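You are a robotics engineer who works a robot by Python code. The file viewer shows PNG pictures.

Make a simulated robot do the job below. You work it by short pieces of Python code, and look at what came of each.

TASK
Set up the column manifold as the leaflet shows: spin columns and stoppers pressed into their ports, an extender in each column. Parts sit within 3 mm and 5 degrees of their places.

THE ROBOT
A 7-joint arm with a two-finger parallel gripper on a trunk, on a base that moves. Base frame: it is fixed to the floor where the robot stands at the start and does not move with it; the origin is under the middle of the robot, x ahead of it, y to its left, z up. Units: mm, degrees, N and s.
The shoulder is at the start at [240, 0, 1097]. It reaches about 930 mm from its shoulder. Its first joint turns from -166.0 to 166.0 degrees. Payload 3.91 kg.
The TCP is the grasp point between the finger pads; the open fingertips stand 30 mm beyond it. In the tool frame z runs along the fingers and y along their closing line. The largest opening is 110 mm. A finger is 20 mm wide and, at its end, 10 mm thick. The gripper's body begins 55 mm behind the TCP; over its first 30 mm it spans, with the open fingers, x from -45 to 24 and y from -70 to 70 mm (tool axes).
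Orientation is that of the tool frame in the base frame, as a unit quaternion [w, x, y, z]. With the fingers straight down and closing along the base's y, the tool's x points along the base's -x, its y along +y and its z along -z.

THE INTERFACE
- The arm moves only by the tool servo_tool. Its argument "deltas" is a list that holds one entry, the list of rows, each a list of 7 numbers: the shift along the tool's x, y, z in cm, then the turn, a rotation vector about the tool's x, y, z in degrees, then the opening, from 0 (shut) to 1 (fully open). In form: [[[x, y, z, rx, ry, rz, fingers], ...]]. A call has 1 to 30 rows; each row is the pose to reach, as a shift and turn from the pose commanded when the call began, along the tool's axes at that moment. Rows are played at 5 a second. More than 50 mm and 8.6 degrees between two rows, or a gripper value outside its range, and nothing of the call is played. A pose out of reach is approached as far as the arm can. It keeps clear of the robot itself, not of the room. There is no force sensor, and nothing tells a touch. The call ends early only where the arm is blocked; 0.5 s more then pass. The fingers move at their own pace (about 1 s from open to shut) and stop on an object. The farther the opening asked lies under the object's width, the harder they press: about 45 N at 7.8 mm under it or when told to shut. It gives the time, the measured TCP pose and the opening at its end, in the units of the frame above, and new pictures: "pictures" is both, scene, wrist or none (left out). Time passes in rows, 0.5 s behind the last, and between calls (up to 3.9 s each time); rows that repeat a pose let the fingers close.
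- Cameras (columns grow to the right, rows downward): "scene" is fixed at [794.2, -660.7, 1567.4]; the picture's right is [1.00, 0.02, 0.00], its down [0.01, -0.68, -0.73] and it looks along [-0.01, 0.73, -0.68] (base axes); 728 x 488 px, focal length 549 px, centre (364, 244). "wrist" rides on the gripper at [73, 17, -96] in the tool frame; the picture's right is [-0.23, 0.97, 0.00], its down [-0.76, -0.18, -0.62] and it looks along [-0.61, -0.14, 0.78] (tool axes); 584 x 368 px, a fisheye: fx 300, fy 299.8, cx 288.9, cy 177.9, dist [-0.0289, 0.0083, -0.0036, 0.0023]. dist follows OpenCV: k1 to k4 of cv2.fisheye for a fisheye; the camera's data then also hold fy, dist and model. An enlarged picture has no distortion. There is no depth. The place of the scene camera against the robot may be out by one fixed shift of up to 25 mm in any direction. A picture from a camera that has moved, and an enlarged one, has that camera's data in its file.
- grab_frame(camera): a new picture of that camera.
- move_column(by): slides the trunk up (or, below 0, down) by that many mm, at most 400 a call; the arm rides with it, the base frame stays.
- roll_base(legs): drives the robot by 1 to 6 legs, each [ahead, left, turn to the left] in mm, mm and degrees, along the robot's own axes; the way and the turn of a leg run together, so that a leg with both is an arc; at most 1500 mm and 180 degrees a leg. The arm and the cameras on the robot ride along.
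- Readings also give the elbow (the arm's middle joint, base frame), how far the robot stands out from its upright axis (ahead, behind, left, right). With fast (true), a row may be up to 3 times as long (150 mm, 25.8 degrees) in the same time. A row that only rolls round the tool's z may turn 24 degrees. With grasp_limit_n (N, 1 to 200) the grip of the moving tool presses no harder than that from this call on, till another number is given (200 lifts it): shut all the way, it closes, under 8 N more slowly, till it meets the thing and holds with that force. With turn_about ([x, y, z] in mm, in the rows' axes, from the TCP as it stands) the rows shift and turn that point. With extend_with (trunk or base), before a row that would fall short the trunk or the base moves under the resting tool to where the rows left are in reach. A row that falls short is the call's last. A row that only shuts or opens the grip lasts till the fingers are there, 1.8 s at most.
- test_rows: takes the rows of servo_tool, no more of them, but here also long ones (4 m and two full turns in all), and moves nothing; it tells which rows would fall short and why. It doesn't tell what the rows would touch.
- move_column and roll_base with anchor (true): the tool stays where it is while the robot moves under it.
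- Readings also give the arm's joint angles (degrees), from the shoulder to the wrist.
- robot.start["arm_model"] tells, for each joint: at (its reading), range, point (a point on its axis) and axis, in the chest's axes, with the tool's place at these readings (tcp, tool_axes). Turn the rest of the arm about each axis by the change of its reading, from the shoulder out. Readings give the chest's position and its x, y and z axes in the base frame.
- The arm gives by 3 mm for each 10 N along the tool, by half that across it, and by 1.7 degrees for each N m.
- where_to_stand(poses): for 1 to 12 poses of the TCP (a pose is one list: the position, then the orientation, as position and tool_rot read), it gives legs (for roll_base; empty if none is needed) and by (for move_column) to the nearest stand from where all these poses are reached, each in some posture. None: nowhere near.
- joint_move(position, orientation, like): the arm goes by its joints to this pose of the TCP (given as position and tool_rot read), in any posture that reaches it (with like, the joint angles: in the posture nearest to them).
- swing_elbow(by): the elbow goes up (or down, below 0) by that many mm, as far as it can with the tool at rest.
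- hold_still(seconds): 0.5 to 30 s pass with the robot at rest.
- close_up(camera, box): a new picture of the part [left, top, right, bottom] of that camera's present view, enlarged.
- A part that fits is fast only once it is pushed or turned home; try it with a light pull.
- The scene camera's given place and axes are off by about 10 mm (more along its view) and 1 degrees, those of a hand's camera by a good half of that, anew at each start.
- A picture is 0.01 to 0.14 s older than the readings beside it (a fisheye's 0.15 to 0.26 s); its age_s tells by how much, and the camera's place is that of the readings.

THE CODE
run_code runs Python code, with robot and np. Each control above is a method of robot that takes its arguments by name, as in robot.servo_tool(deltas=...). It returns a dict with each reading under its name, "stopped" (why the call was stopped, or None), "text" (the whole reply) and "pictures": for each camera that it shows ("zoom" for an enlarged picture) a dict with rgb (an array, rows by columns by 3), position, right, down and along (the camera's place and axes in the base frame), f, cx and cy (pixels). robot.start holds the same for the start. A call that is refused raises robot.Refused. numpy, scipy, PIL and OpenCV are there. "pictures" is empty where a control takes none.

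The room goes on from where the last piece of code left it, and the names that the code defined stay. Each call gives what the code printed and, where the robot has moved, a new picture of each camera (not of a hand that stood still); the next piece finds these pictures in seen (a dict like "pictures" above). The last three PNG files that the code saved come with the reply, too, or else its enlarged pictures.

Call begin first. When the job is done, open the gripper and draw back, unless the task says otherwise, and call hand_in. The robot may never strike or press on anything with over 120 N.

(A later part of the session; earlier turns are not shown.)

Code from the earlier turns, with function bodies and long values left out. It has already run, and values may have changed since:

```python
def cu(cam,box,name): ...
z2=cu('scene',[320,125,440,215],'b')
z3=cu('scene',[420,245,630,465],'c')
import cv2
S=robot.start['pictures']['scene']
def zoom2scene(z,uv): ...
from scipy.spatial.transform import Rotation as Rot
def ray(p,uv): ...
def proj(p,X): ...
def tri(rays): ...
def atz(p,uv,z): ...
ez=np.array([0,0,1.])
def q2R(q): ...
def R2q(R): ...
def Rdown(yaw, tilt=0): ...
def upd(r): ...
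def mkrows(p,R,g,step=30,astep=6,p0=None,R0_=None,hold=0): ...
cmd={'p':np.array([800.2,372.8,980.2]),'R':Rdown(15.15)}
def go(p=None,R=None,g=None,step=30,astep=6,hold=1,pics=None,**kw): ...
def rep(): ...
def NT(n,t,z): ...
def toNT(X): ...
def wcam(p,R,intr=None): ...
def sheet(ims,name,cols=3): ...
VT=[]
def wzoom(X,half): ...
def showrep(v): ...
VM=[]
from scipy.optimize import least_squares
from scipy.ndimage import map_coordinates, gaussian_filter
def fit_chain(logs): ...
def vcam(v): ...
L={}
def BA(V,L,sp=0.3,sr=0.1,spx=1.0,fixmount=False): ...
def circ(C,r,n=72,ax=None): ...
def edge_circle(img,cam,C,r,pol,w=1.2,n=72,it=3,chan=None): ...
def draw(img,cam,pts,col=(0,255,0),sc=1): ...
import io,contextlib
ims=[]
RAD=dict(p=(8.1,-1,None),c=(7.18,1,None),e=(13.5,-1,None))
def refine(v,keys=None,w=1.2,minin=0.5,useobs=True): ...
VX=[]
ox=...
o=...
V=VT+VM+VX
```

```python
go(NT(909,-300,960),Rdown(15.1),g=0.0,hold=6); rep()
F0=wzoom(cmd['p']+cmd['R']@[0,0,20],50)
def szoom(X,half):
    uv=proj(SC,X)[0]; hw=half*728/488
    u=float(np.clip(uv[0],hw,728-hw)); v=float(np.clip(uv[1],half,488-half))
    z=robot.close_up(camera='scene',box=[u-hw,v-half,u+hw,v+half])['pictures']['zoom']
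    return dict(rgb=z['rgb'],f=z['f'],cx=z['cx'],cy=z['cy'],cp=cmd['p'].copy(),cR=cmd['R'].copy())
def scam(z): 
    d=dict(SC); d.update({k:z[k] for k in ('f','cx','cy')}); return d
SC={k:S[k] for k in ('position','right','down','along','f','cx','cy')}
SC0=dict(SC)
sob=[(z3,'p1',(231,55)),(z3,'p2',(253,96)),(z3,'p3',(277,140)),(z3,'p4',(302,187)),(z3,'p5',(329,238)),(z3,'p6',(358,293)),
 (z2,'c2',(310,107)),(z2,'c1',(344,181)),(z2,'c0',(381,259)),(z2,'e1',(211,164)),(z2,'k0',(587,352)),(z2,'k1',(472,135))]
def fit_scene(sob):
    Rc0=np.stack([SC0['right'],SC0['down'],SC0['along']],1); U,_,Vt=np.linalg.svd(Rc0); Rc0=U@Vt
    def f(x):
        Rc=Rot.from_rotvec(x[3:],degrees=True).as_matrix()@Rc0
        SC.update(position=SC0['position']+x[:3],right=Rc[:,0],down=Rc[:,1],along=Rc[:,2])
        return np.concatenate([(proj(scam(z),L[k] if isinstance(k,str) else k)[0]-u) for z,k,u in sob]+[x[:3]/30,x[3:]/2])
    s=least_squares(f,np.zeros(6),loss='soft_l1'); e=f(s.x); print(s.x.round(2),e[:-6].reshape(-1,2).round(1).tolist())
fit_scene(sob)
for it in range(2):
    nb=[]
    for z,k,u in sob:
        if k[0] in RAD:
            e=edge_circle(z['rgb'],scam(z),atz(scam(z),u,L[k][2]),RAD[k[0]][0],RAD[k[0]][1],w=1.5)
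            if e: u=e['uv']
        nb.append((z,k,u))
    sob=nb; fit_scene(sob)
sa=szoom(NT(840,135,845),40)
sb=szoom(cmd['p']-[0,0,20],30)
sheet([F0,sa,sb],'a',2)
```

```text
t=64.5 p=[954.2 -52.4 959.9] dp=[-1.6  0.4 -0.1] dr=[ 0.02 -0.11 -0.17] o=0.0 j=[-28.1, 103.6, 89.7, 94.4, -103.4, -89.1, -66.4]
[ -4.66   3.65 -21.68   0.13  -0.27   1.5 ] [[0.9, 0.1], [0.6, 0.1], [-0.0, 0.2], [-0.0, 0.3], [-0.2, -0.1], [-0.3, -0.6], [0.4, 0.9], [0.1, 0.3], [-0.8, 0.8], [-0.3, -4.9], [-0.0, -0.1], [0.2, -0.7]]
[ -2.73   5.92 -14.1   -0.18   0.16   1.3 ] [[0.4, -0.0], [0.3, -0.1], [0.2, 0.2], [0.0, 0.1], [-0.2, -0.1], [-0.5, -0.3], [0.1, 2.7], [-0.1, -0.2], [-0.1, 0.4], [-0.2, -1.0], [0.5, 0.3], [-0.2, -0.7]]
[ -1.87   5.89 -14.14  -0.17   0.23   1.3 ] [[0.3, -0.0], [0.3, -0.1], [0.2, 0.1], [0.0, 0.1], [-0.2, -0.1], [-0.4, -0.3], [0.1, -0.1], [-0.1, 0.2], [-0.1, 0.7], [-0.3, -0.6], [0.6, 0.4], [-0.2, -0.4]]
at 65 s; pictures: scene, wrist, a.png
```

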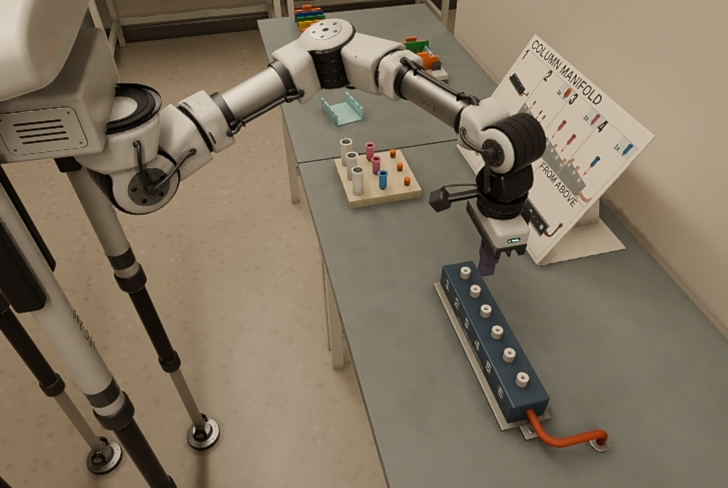

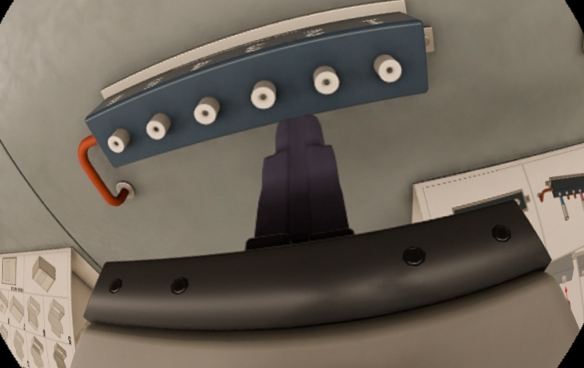

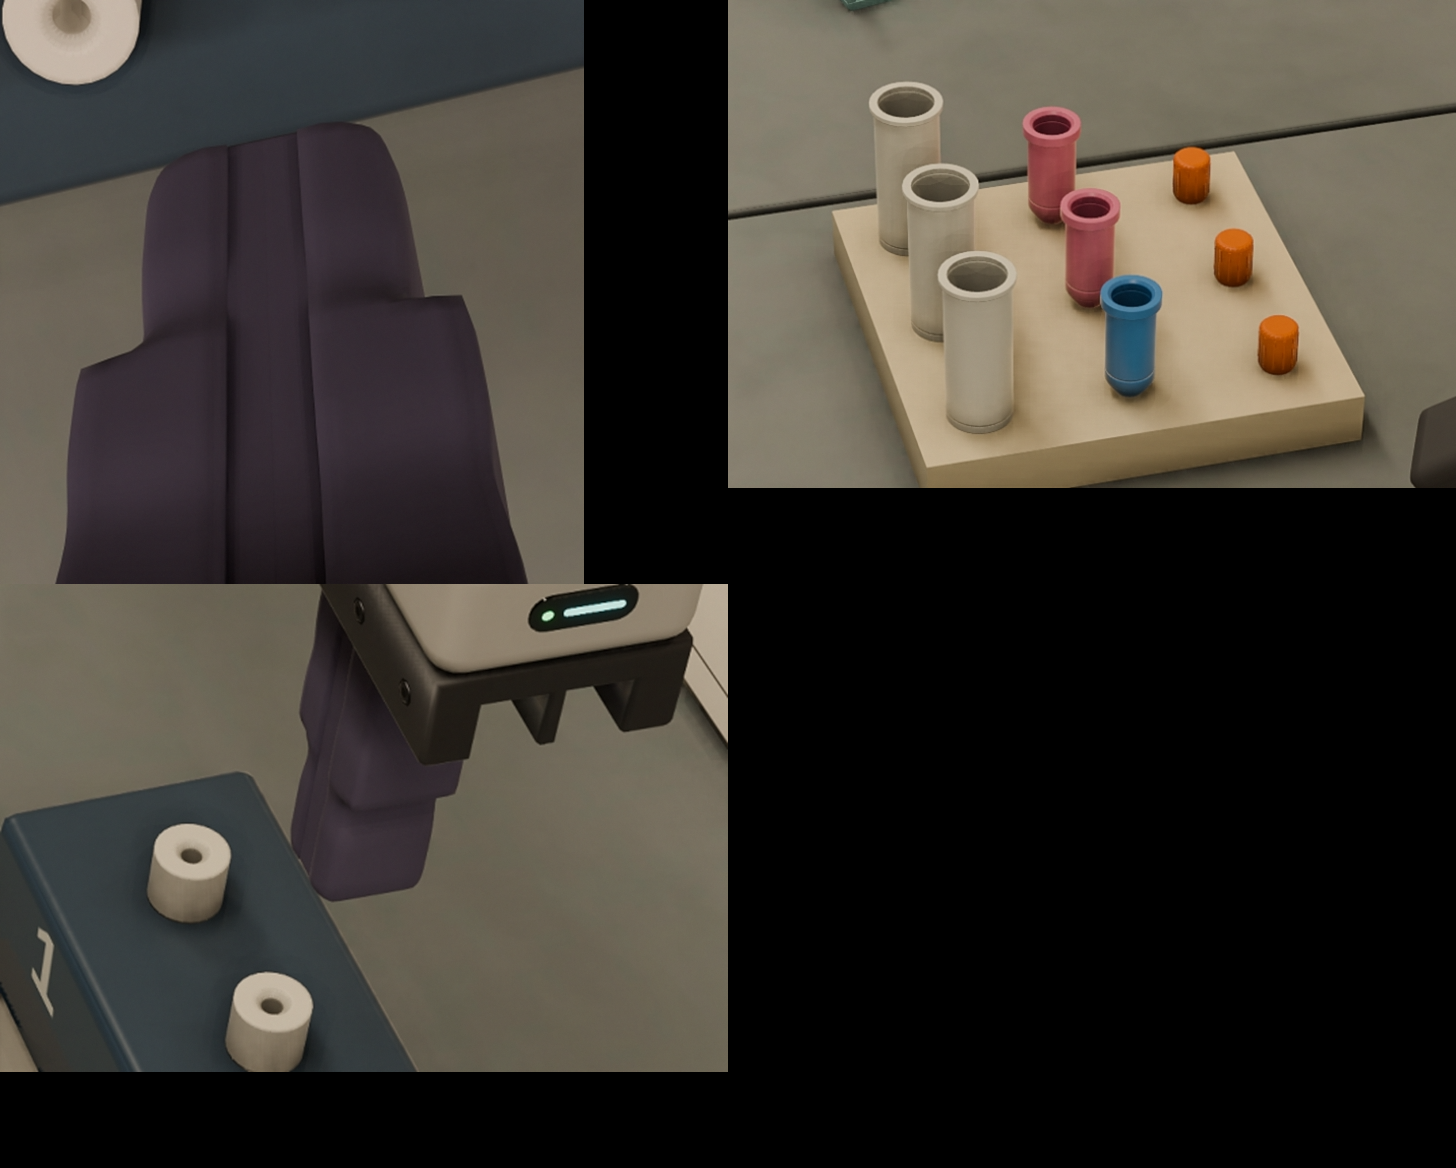

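```python
def tcam(v): return wcam(np.zeros(3),np.eye(3),v)
for uv in [(229,147),(298,131)]: print('tip',atz(tcam(F0),uv,30).round(2))
for uv in [(227,580),(325,580)]:
    o,d=ray(tcam(F0),uv); print('side',(o+d*(10-o[0])/d[0]).round(2))
# grid of tray parts
u1=(L['c2']-L['c0']); u1[2]=0; u1/=np.linalg.norm(u1); u0=np.cross(u1,ez)
print(toNT(L['e1']-L['c1']),toNT(u0))
for i in range(3):
    L[f's{i}']=L[f'c{i}']+55*u0; L[f's{i}'][2]=835.5
    if i!=1: L[f'e{i}']=L[f'c{i}']-55*u0; L[f'e{i}'][2]=880
    print(i,toNT(L[f's{i}']).round(2),toNT(tri([ray(vcam(v),v['sobs'][f's{i}']) for v in VT])[0]).round(2))
ZT=819.7
PROF=dict(s=[(6.5,0.5),(6.5,15),(5.5,16)],c=[(2.5,0),(8.8,7),(8.8,38),(10.5,38),(10.5,42),(7.2,41.2)],e=[(11.5,1),(11.5,58),(13.4,58),(13.4,60.3)])
def overlay(v,cam,items,sc=2,n=40):
    im=cv2.resize(v['rgb'],None,fx=sc,fy=sc,interpolation=cv2.INTER_CUBIC)
    c=dict(cam); c['f']*=sc; c['cx']=(c['cx']+.5)*sc-.5; c['cy']=(c['cy']+.5)*sc-.5
    for C,r,*ax in items: draw(im,c,circ(np.array(C,float),r,n,*ax))
    return im
it=[([*L[k][:2],ZT+h],r) for k in ['s0','s2','c0','c2','e0'] for r,h in PROF[k[0]]]
sheet([overlay(sa,scam(sa),it)],'a')
sheet([overlay(VT[2],vcam(VT[2]),it),overlay(VT[5],vcam(VT[5]),it)],'b')
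```

```text
tip [ 9.58 -2.74 30.  ]
tip [ 9.69  3.15 30.  ]
side [ 10.    -2.59 -24.48]
side [ 10.     3.11 -25.92]
[-55.06647791  -1.17336141  19.19108354] [ 0.99971898  0.02370563 -0.        ]
0 [895.29  81.67 835.5 ] [895.64  81.81 834.23]
1 [893.98 136.8  835.5 ] [894.08 136.79 835.33]
2 [892.67 191.8  835.5 ] [892.64 191.54 835.44]
at 65 s; pictures: a.png
```

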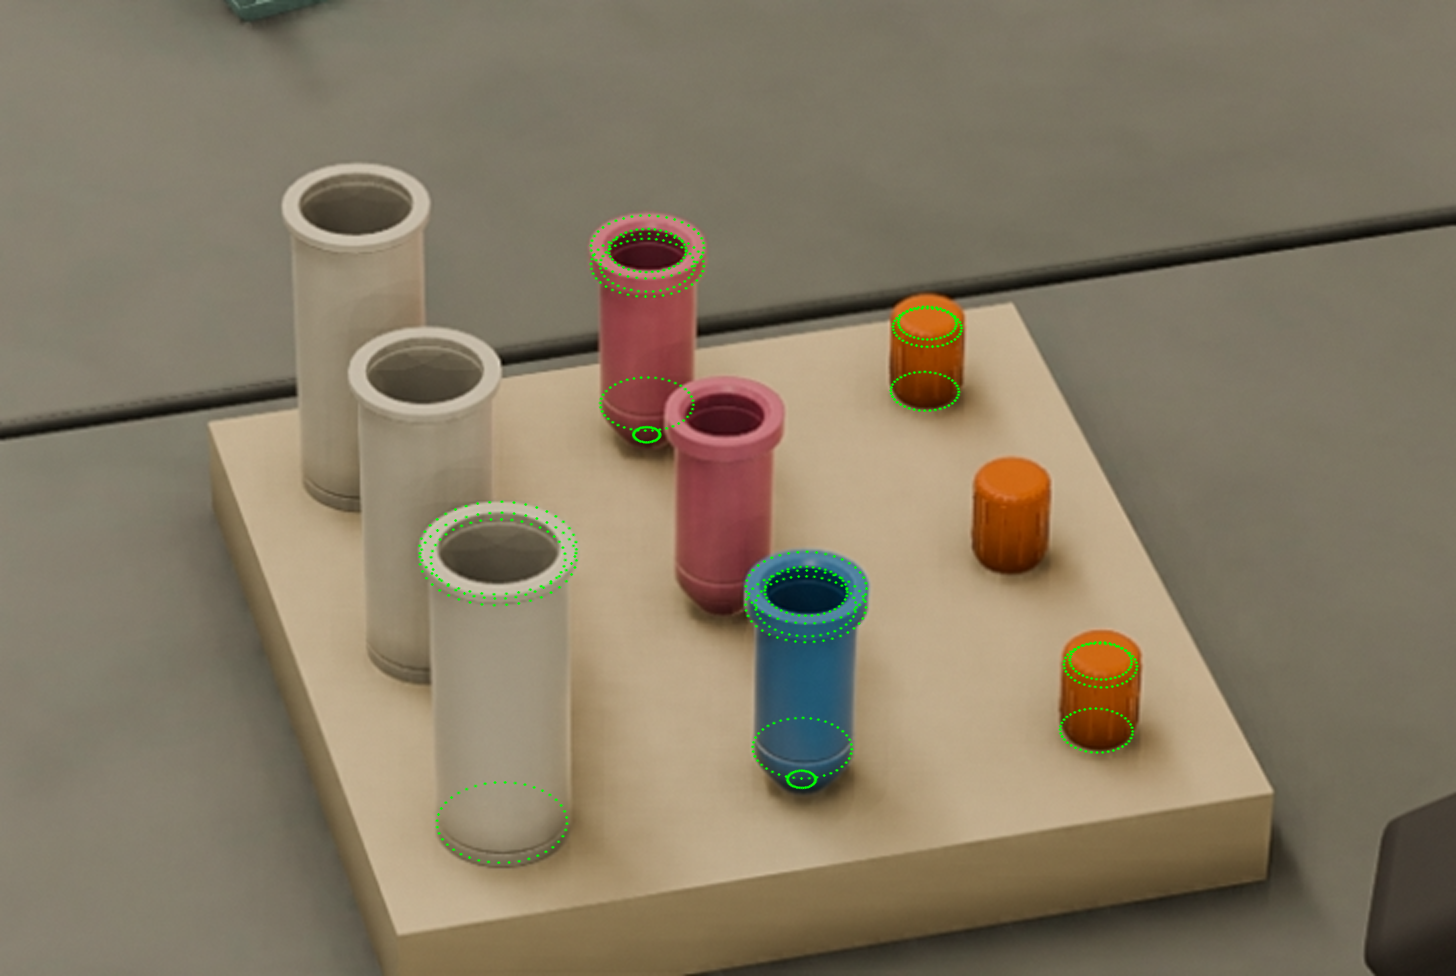

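```python
YAW=16.4; RW=Rdown(YAW)
def above(X,z,dx=0,dy=0):
    p=np.array([X[0],X[1],z],float); return p-RW@np.array([dx,dy+0.2,0])
for i in range(3): L[f's{i}'][2]=837.3
PROF['s']=[(7,1),(7,16),(5.8,17.5)]
go(above(L['s0'],960),RW,g=0.28); rep()
go(above(L['s0'],880),hold=3); rep()
a=wzoom(L['s0'],60)
def items(k,zb=None,P=None):
    P=L[k] if P is None else P; zb=ZT if zb is None else zb
    return [([*P[:2],zb+h],r) for r,h in PROF[k[0]]]
b=szoom(L['s0'],30)
sheet([overlay(a,vcam(a),items('s0'),1),overlay(b,scam(b),items('s0'),1)],'a')
```

```text
t=67.5 p=[842.1 312.  959.3] dp=[-1.1  0.1 -0.7] dr=[ 0.02 -0.11 -0.07] o=31.1 j=[-71.3, 100.6, 86.8, 96.2, -100.9, -92.0, -27.1]
t=68.8 p=[842.5 311.4 879.9] dp=[-0.7 -0.5 -0.1] dr=[ 0.02 -0.11 -0.07] o=31.1 j=[-71.2, 94.2, 93.6, 98.1, -93.6, -85.9, -28.3]
at 69 s; pictures: scene, wrist, a.png
```

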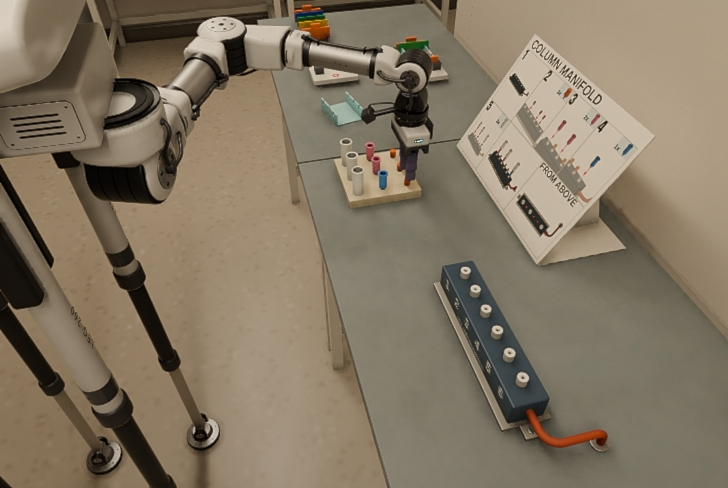

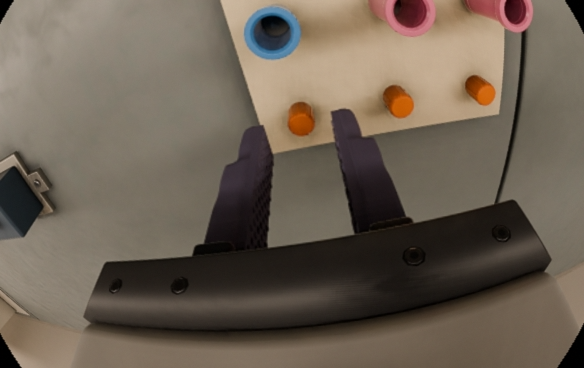

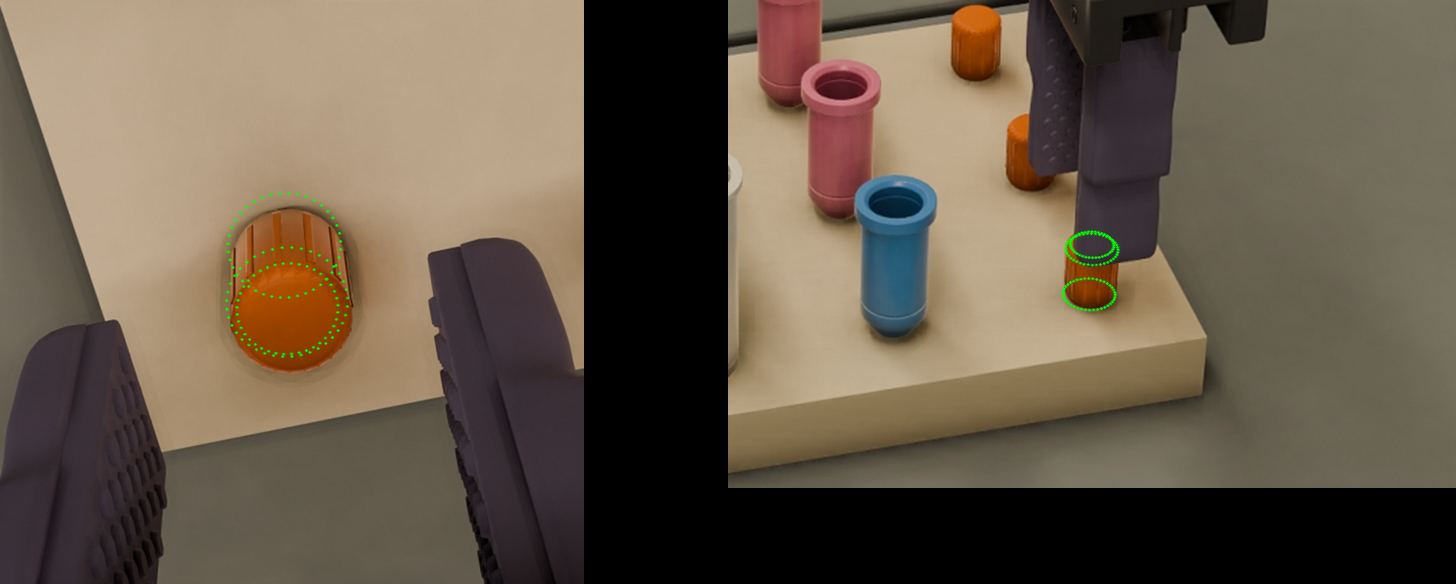

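```python
def orange_contour(img,uv):
    I=img.astype(float); R_,G_,B_=I[...,0],I[...,1],I[...,2]
    s=(R_-B_)/(R_+12)
    s=cv2.resize(gaussian_filter(s,0.5),None,fx=3,fy=3,interpolation=cv2.INTER_CUBIC)
    m=(s>0.60).astype(np.uint8); m=cv2.morphologyEx(m,cv2.MORPH_CLOSE,np.ones((7,7),np.uint8))
    n,lab,stt,cen=cv2.connectedComponentsWithStats(m)
    c=[i for i in range(1,n) if stt[i,4]>1500]
    i=min(c,key=lambda i:np.linalg.norm(cen[i]/3-uv))
    cs,_=cv2.findContours((lab==i).astype(np.uint8),cv2.RETR_EXTERNAL,cv2.CHAIN_APPROX_NONE)
    return (max(cs,key=len)[:,0,:]+.5)/3-.5
DIRS=np.stack([np.cos(np.linspace(0,2*np.pi,36,endpoint=False)),np.sin(np.linspace(0,2*np.pi,36,endpoint=False))],1)
def supp(uv): return (uv@DIRS.T).max(0)
data=[]
for v,c in [(v,vcam(v)) for v in VT]+[(sa,scam(sa)),(z2,scam(z2))]:
    for i in range(3):
        data.append((i,c,supp(orange_contour(v['rgb'],proj(c,L[f's{i}']-[0,0,8])[0]))))
def smodel(xy,zb,zt,r,ch,cb):
    return np.concatenate([circ(np.array([*xy,z]),rr,60) for rr,z in [(r-cb,zb),(r,zb+cb),(r,zt-ch),(r-ch,zt)]])
def f(x): return np.concatenate([supp(proj(c,smodel(x[2*i:2*i+2],*x[6:])))-h for i,c,h in data]+[(x[9:]-1.2)*3])
s=least_squares(f,[*L['s0'][:2],*L['s1'][:2],*L['s2'][:2],820,837,7,1.2,1.2],loss='soft_l1',f_scale=0.5)
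print([toNT([*s.x[2*i:2*i+2],0]).round(2) for i in range(3)],s.x[6:].round(2),s.fun[:-2].reshape(-1,36).std(1).round(1))
sx=s.x.copy()
h=supp(orange_contour(a['rgb'],np.array([290,290])))
s2=least_squares(lambda x:supp(proj(vcam(a),smodel(sx[:2],*sx[6:])+x))-h,np.zeros(3),loss='soft_l1'); print('apparent shift',toNT(s2.x).round(2),s2.fun.std())
s2=least_squares(lambda x:supp(proj(vcam(a),smodel(sx[:2],*sx[6:])+[*x,0]))-h,np.zeros(2),loss='soft_l1'); print('apparent shift',toNT([*s2.x,0]).round(2),s2.fun.std())
a2=wzoom(L['c1']*.5+L['s0']*.5,125); refine(a2,['c0','c1','c2'],useobs=False,w=1.8,minin=0.3)
for k,u in a2['obs'].items(): print(k,toNT(atz(vcam(a2),u,L[k][2])-L[k]).round(2),a2['rad'][k])
for k,u in a2['obs'].items(): pass
print(toNT(a2['rp']-cmd['p']-cmd['R']@[72.7,17,-96.2]))
sheet([overlay(a2,vcam(a2),items('c0')+items('c1')+items('s0')+items('s1'),2)],'a')
```

```text
[array([895.57,  81.72,   0.  ]), array([894.24, 136.78,   0.  ]), array([892.92, 191.83,   0.  ])] [819.68 838.42   6.78   1.58   1.75] [0.6 0.6 0.6 0.5 0.3 0.4 1.1 0.7 0.6 0.7 0.6 0.5 0.4 0.4 0.6 0.5 0.4 0.6
 0.4 0.3 1.  0.3 0.3 1.1]
apparent shift [0.59 0.25 1.76] 1.2143465663388846
apparent shift [1.53 0.13 0.  ] 1.1524522458973818
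c0 [1.34 0.29 0.  ] 7.271224124278183
c1 [1.3  0.45 0.  ] 7.197321198775004
[-1.00535872  0.92283852 -0.7       ]
at 69 s; pictures: a.png
```

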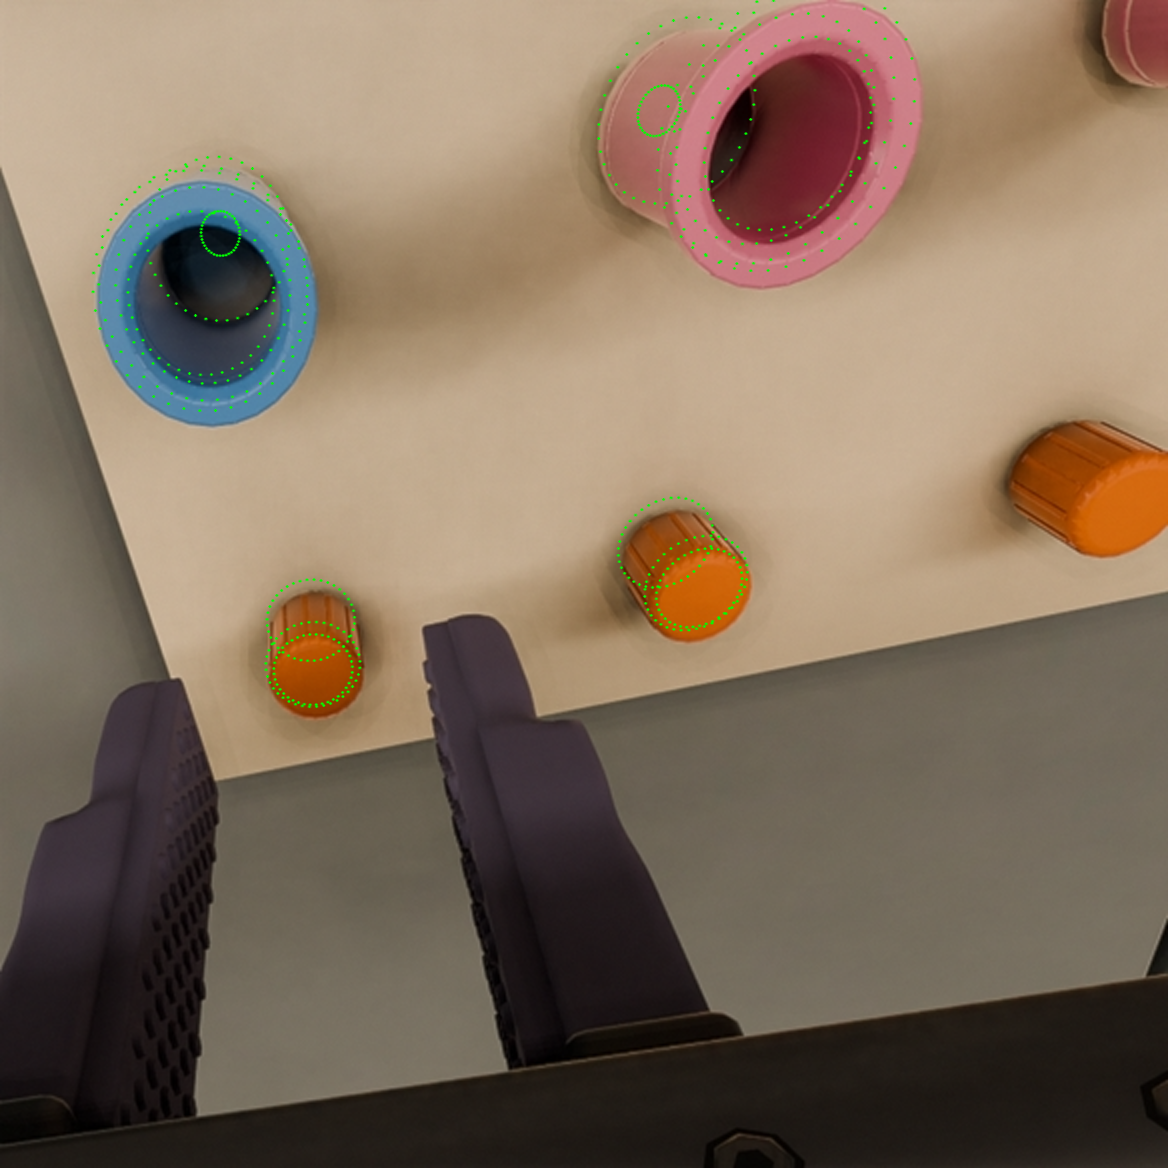

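```python
for i in range(3): L[f's{i}']=np.array([*sx[2*i:2*i+2],838.4])
PROF['s']=[(5.1,0),(6.8,1.7),(6.8,17.1),(5.2,18.7)]
off=NT(1.35,0.35,0)
go(above(L['s0'],854.5)+off,step=8,hold=3); rep()
a=wzoom(L['s0'],60)
def stopper_in_tool(v,z0,dirs=None):
    c=tcam(v); h=supp(orange_contour(v['rgb'],proj(c,[0,0,z0-9])[0]))
    def mod(x): return np.concatenate([circ(np.array([x[0],x[1],z0-hh]),r,60) for r,hh in PROF['s']])
    s=least_squares(lambda x:(supp(proj(c,mod(x)))-h),[0,0],loss='cauchy',f_scale=1.5); return s.x,np.median(np.abs(s.fun))
print(stopper_in_tool(a,854.5-ZT))
sheet([overlay(a,tcam(a),[([0,0.2,854.5-ZT-h],r) for r,h in PROF['s']],1)],'a')
```

```text
t=70.3 p=[844.5 311.  853.6] dp=[-0.1 -1.7 -0.9] dr=[ 0.02 -0.11 -0.07] o=31.1 j=[-70.6, 92.0, 95.4, 97.4, -91.2, -84.5, -28.3]
(array([1.69113543, 1.14422279]), np.float64(1.7861690839990274))
at 70 s; pictures: scene, wrist, a.png
```

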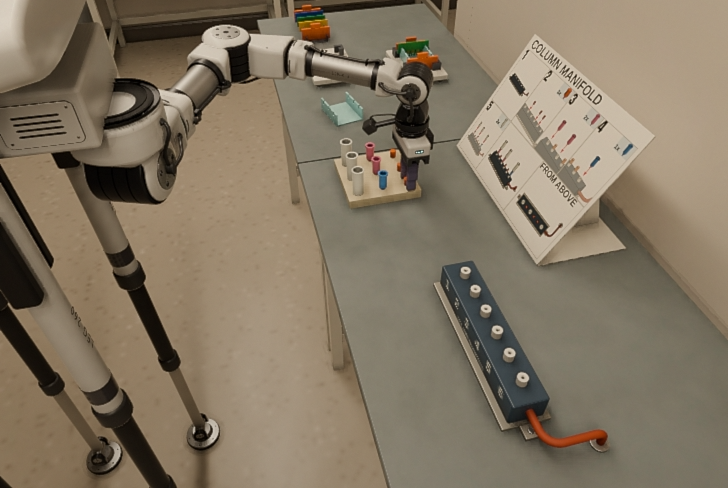

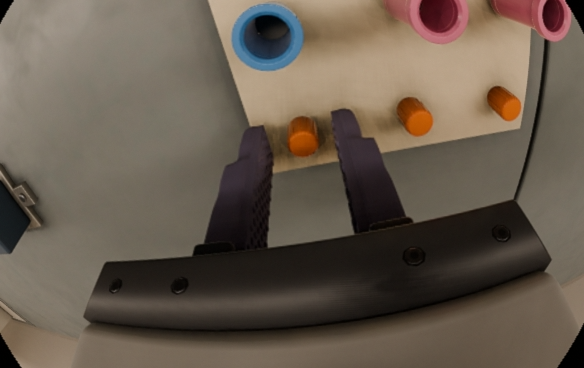

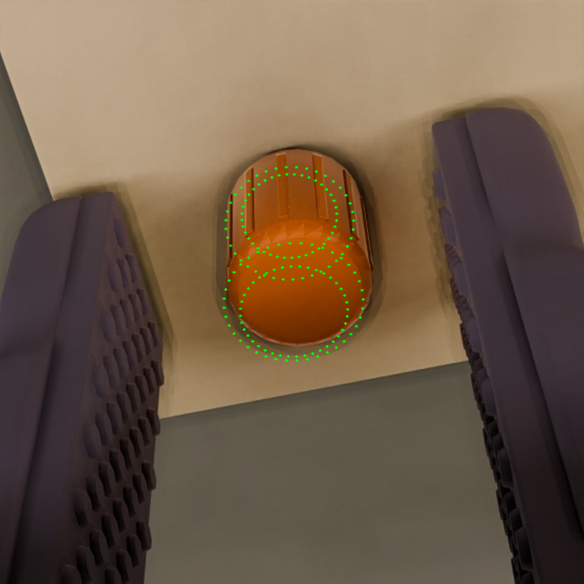

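```python
x=stopper_in_tool(a,854.5-ZT)[0]
for i in range(3):
    d=RW@np.array([x[0],x[1]-0.2,0])
    go(cmd['p']+d,hold=3); rep()
    a=wzoom(L['s0'],60); x,e=stopper_in_tool(a,854.5-ZT); print('moved',(RW.T@d).round(2),'now',x.round(2),e)
    if np.hypot(x[0],x[1]-.2)<0.3: break
sheet([overlay(a,tcam(a),[([0,0.2,854.5-ZT-h],r) for r,h in PROF['s']],1)],'a')
```

```text
t=71.2 p=[842.4 311.6 854. ] dp=[-0.3 -1.5 -0.5] dr=[ 0.02 -0.11 -0.07] o=31.1 j=[-71.0, 92.0, 95.4, 97.9, -91.1, -84.5, -28.4]
moved [1.69 0.94 0.  ] now [-0.69  0.57] 1.54922833041892
t=72.1 p=[842.8 312.3 854.6] dp=[-0.5 -1.4  0.1] dr=[ 0.02 -0.11 -0.07] o=31.1 j=[-70.8, 92.0, 95.3, 97.5, -91.2, -84.5, -28.2]
moved [-0.69  0.37  0.  ] now [ 0.52 -0.23] 1.9705568008924246
t=73.0 p=[842.9 312.  853.8] dp=[-0.  -1.1 -0.7] dr=[ 0.02 -0.11 -0.07] o=31.1 j=[-70.8, 92.0, 95.3, 97.7, -91.1, -84.5, -28.4]
moved [ 0.52 -0.43  0.  ] now [0.15 0.8 ] 1.9405722374448473
at 73 s; pictures: scene, wrist, a.png
```

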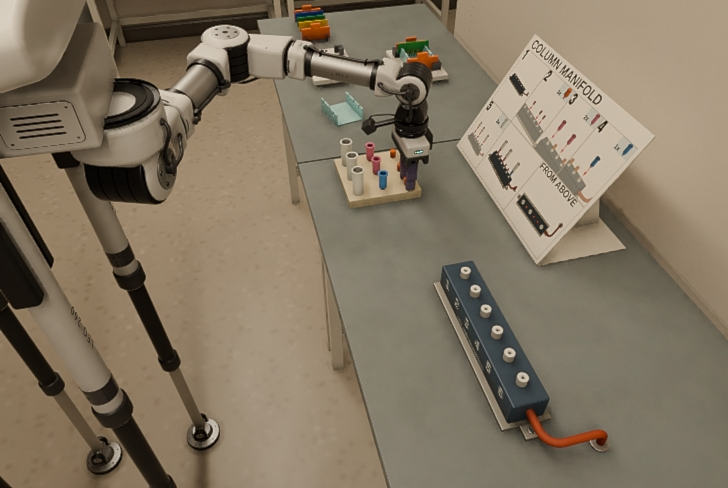

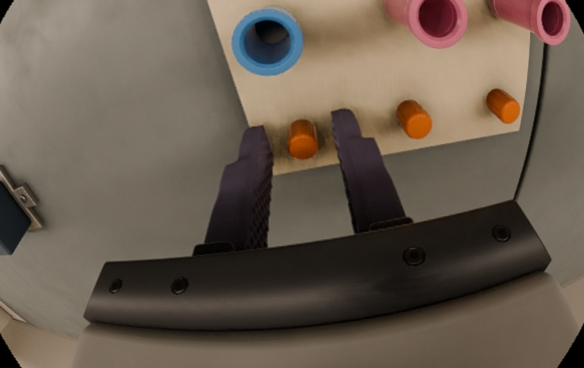

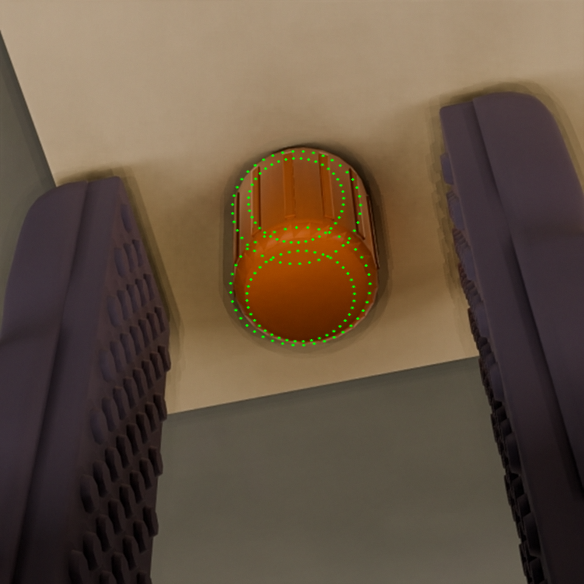

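```python
for i in range(2):
    upd(robot.hold_still(seconds=1.5)); rep()
    a=wzoom(L['s0'],60); print('hold',stopper_in_tool(a,854.5-ZT)[0].round(2),toNT(a['rp']).round(2))
for i in range(3):
    go(hold=3); rep()
    a=wzoom(L['s0'],60); print('zero',stopper_in_tool(a,854.5-ZT)[0].round(2),toNT(a['rp']).round(2))
```

```text
t=74.5 p=[842.9 312.1 853.8] dp=[-0.  -1.  -0.7] dr=[ 0.02 -0.11 -0.07] o=31.1 j=[-70.8, 92.0, 95.3, 97.7, -91.1, -84.5, -28.4]
hold [0.18 0.69] [822.62  96.02 950.4 ]
t=76.0 p=[842.9 312.1 853.8] dp=[-0.  -1.  -0.7] dr=[ 0.02 -0.11 -0.07] o=31.1 j=[-70.8, 92.0, 95.3, 97.7, -91.1, -84.5, -28.4]
hold [0.19 0.74] [822.62  96.02 950.4 ]
t=76.9 p=[842.9 312.1 853.8] dp=[-0.  -1.  -0.7] dr=[ 0.02 -0.11 -0.07] o=31.1 j=[-70.8, 92.0, 95.3, 97.7, -91.1, -84.5, -28.4]
zero [0.19 0.71] [822.62  96.02 950.4 ]
t=77.8 p=[842.9 312.1 853.8] dp=[-0.  -1.  -0.7] dr=[ 0.02 -0.11 -0.07] o=31.1 j=[-70.8, 92.0, 95.3, 97.7, -91.1, -84.5, -28.4]
zero [0.18 0.72] [822.62  96.02 950.4 ]
t=78.7 p=[842.9 312.1 853.8] dp=[-0.  -1.  -0.7] dr=[ 0.02 -0.11 -0.07] o=31.1 j=[-70.8, 92.0, 95.3, 97.7, -91.1, -84.5, -28.4]
zero [0.18 0.74] [822.62  96.02 950.4 ]
at 79 s; pictures: scene, wrist, 105_zoom.png, 107_zoom.png, 109_zoom.png
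```

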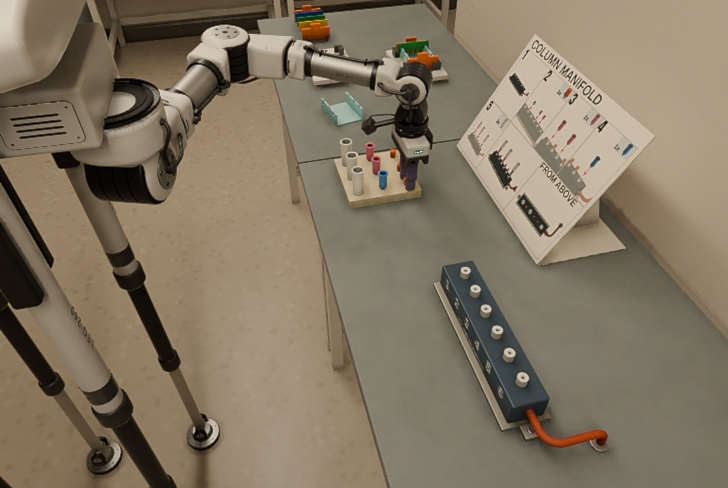

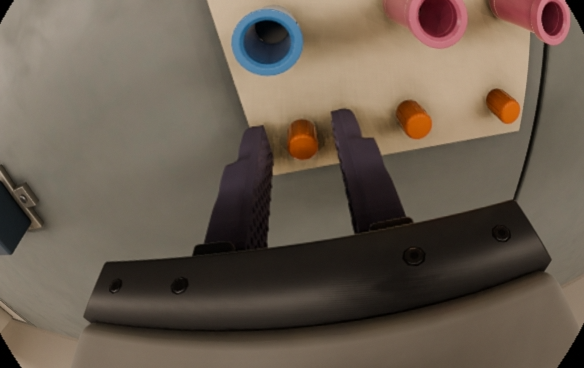

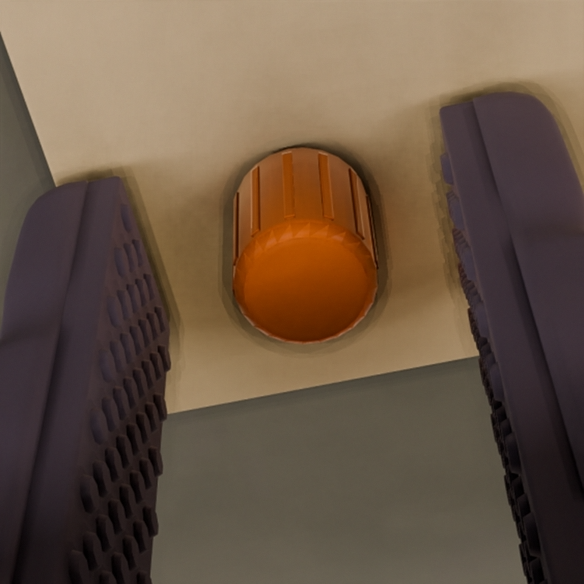

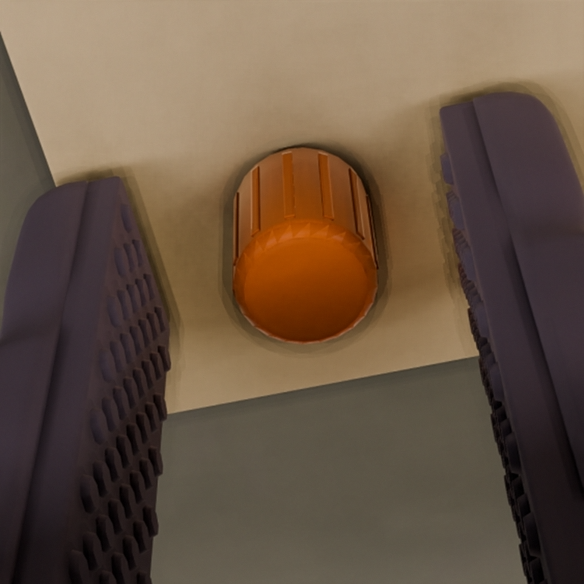

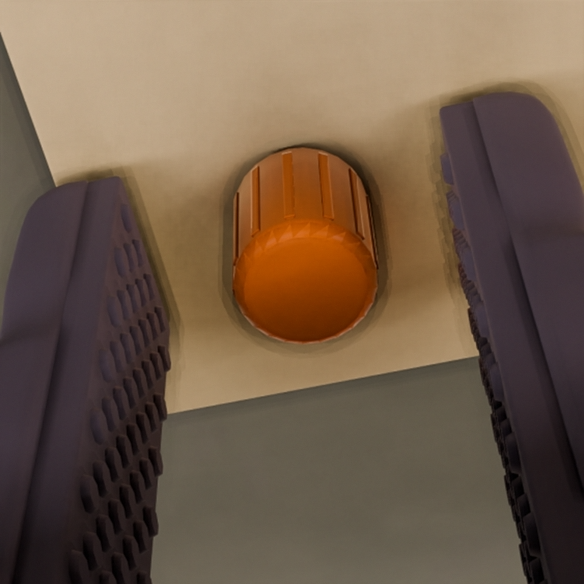

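```python
go(g=0.0,hold=5,grasp_limit_n=40); rep()
a=wzoom(L['s0'],60); print(stopper_in_tool(a,854.5-ZT))
go(cmd['p']+[0,0,20],step=4); rep()
go(cmd['p']+[0,0,25],step=15); rep()
a2=wzoom(cmd['p']-[0,0,25],60); print(stopper_in_tool(a2,854.5-ZT))
b=szoom(cmd['p']-[0,0,45],30)
sheet([a,a2,b],'a')
```

```text
t=80.9 p=[842.9 312.1 853.9] dp=[-0.  -1.  -0.6] dr=[ 0.02 -0.11 -0.07] o=12.6 j=[-70.8, 92.0, 95.3, 97.7, -91.1, -84.5, -28.4]
(array([0.23798845, 0.10331168]), np.float64(1.9156104541839198))
t=82.5 p=[843.2 313.9 873.3] dp=[ 0.3  0.8 -1.2] dr=[ 0.02 -0.11 -0.07] o=12.6 j=[-70.9, 92.8, 94.2, 97.7, -92.2, -85.6, -28.2]
t=83.4 p=[842.9 311.9 899.1] dp=[-0.  -1.2 -0.4] dr=[ 0.02 -0.11 -0.07] o=12.6 j=[-71.1, 94.3, 91.8, 97.7, -93.9, -87.7, -28.1]
(array([0.15236502, 0.19955115]), np.float64(1.3242371648793778))
at 83 s; pictures: scene, wrist
```

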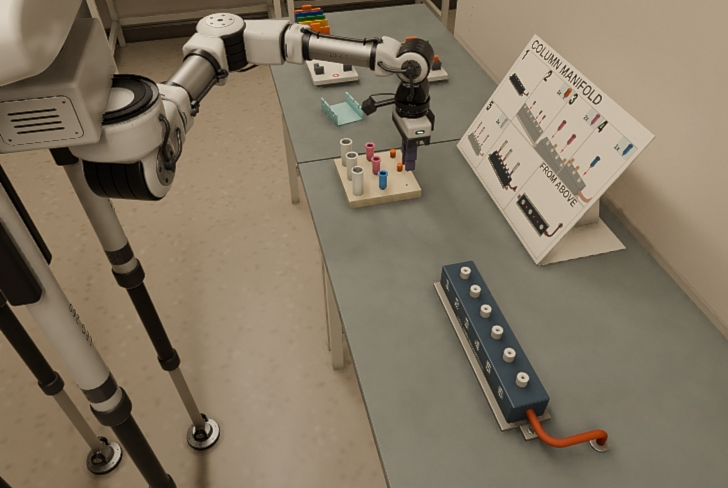

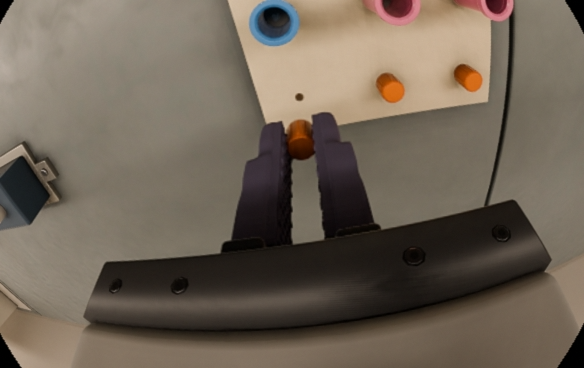

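```python
go(cmd['p']+[0,0,55],step=25)
go(above(L['p2'],955),step=35)
go(above(L['p2'],930),hold=3); rep()
b=szoom(cmd['p']-[0,0,45],25)
w=wzoom(L['p2'],125)
def locate(v,keys,verbose=True,w=2.0):
    # true hand offset from the commanded pose, from the landmark circles in view
    v.pop('bp',None); v['obs']={}; refine(v,keys,useobs=False,w=w,minin=0.3); refine(v,w=0.8,minin=0.45)
    ks=list(v['obs'])
    def f(x):
        c=wcam(v['cp']+x[:3],Rot.from_rotvec(x[3:],degrees=True).as_matrix()@v['cR'],v)
        return np.concatenate([((proj(c,np.array([L[k] for k in ks]))-np.array([v['obs'][k] for k in ks]))/0.4).ravel(),x[:3]/[2,2,1.0],x[3:]/0.1])
    s=least_squares(f,np.zeros(6),loss='soft_l1'); x=s.x
    v['bp']=v['cp']+x[:3]; v['bR']=Rot.from_rotvec(x[3:],degrees=True).as_matrix()@v['cR']
    if verbose: print('locate',ks,'off ntz',toNT(x[:3]).round(2),x[3:].round(2),'res',np.abs(s.fun[:-6]*0.4).max().round(2))
    return x[:3]
PK=['p1','p2','p3','p4','p5','p6']
locate(w,PK)
zb=854.5-ZT
held=lambda v,prof,zb,xy=(0.15,0.2):[(v.get('bp',v['cp'])+v['cR']@[xy[0],xy[1],zb-h],r) for r,h in prof]
b['bp']=w['bp']
sheet([overlay(b,scam(b),held(b,PROF['s']+[(2,-9)],zb)+[(L['p2'],8)],2,24)],'a'); sheet([w,b],'b')
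```

```text
t=88.3 p=[951.  -32.5 929.8] dp=[ 1.1  1.4 -0.2] dr=[-0.24  0.08  0.04] o=12.2 j=[-30.8, 98.7, 91.5, 96.7, -98.7, -87.4, -67.3]
locate ['p1', 'p2', 'p3', 'p4'] off ntz [ 1.42  0.16 -0.7 ] [-0.02 -0.01  0.02] res 0.18
at 88 s; pictures: scene, wrist, a.png, b.png
```

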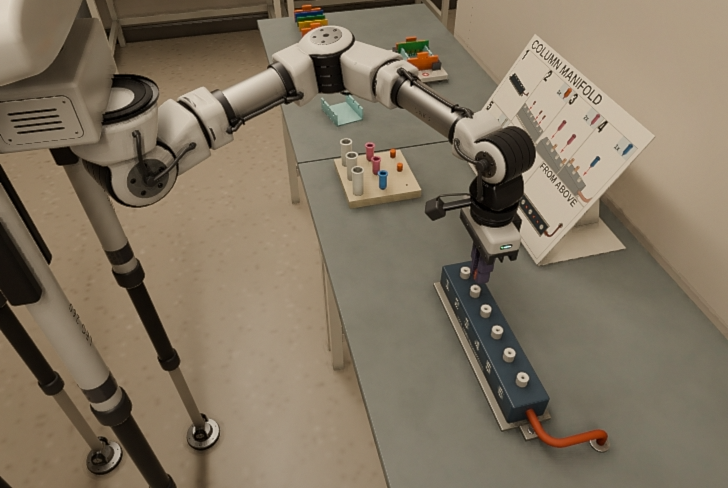

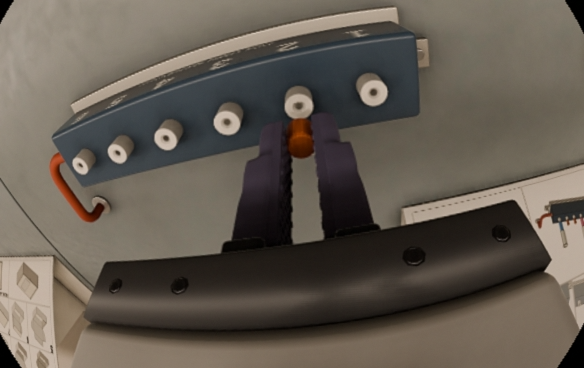

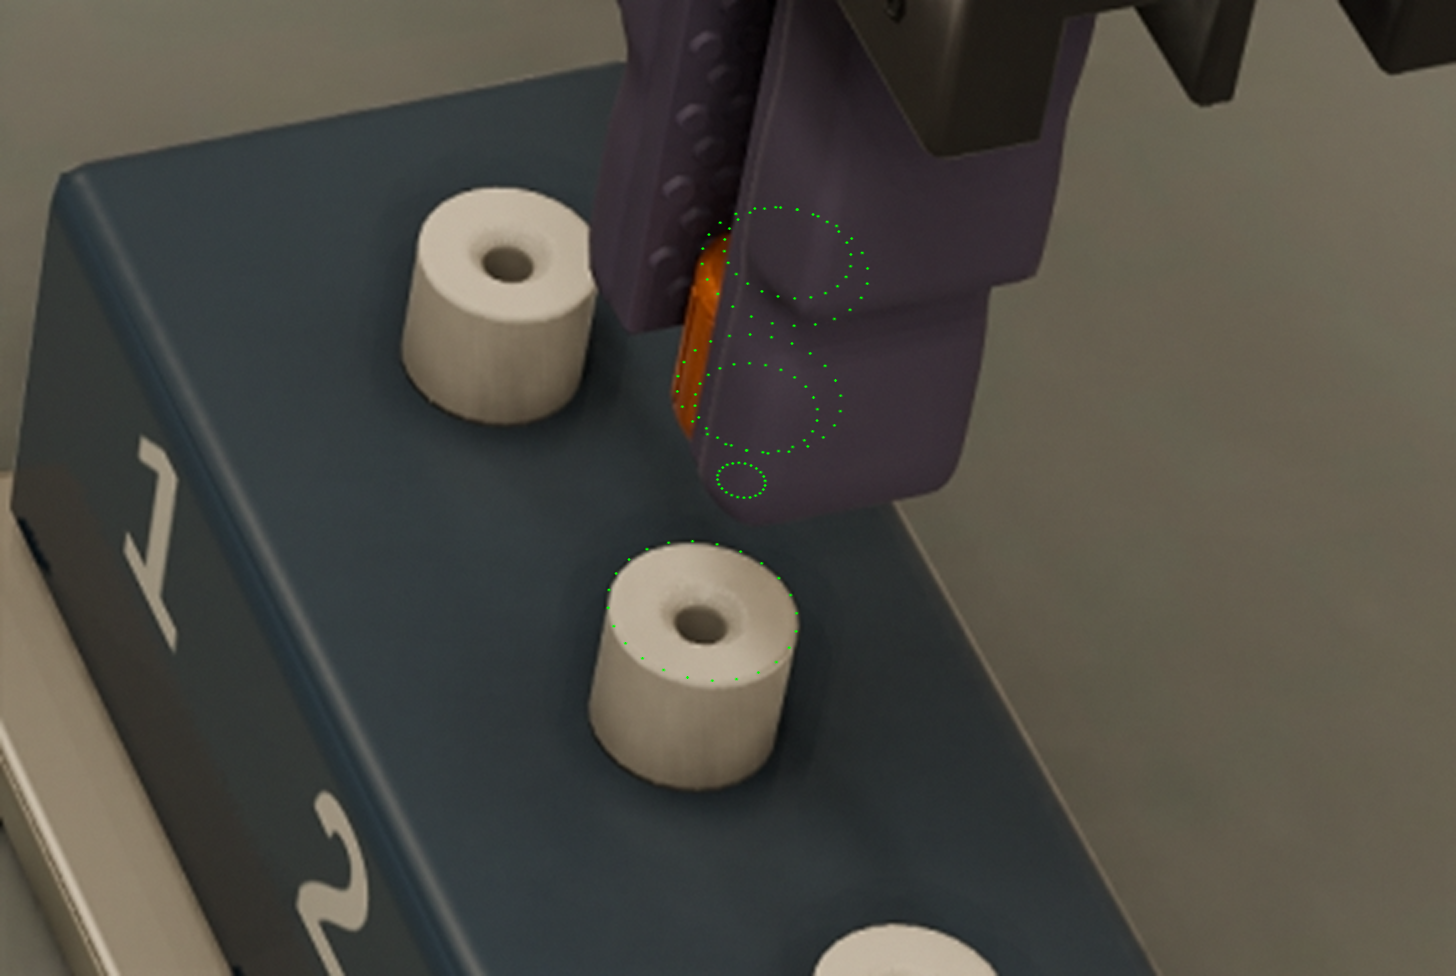

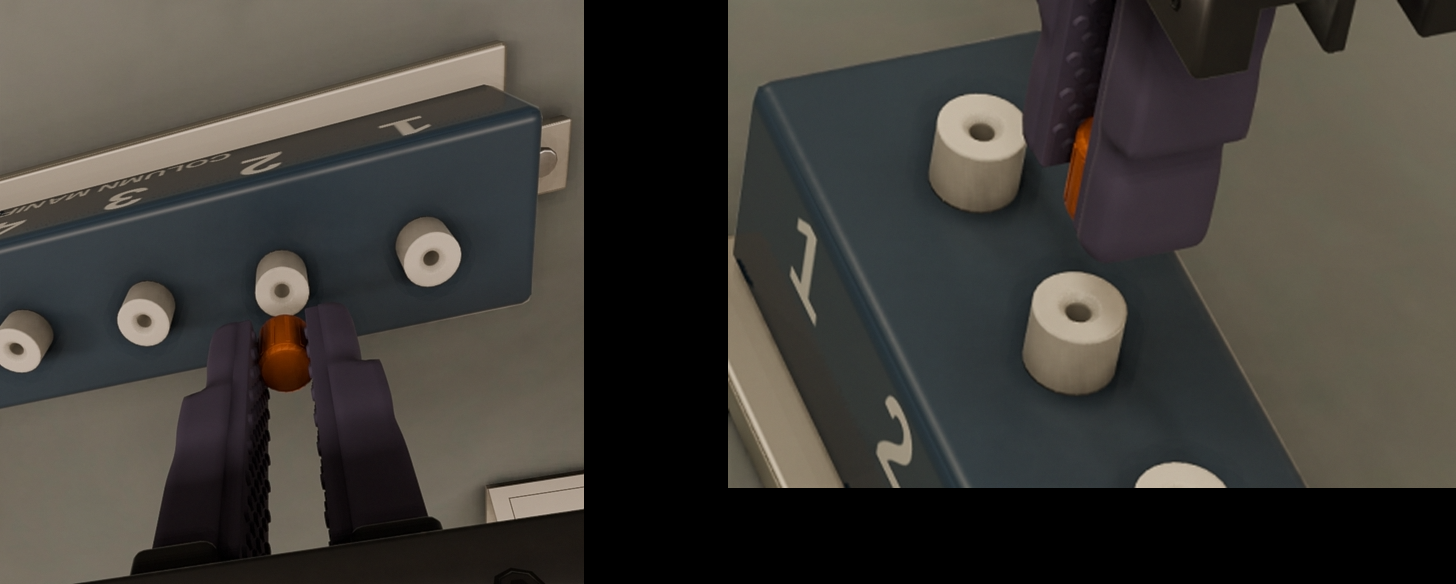

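```python
RI=Rdown(55)
def over(X,z,xy=(0.15,0.2),R=None):
    R=RI if R is None else R
    return np.array([X[0],X[1],z],float)-R@np.array([xy[0],xy[1],0])
go(over(L['p2'],925),RI,hold=3); rep()
b=szoom(cmd['p']-[0,0,45],25)
w=wzoom(L['p2'],125); o=locate(w,PK); b['bp']=w['bp']
sheet([overlay(b,scam(b),held(b,PROF['s']+[(2,-9)],zb)+[(L['p2'],8)],2,24)],'a'); sheet([w,b],'b')
```

```text
t=90.4 p=[950.3 -33.3 924.4] dp=[ 0.2  0.4 -0.6] dr=[-0.1  -0.05 -0.08] o=12.2 j=[-30.8, 100.3, 93.4, 97.1, -99.9, -85.4, -105.8]
locate ['p1', 'p2', 'p3'] off ntz [0.34 0.44 0.34] [-0.   -0.   -0.01] res 0.25
at 90 s; pictures: scene, wrist, a.png, b.png
```

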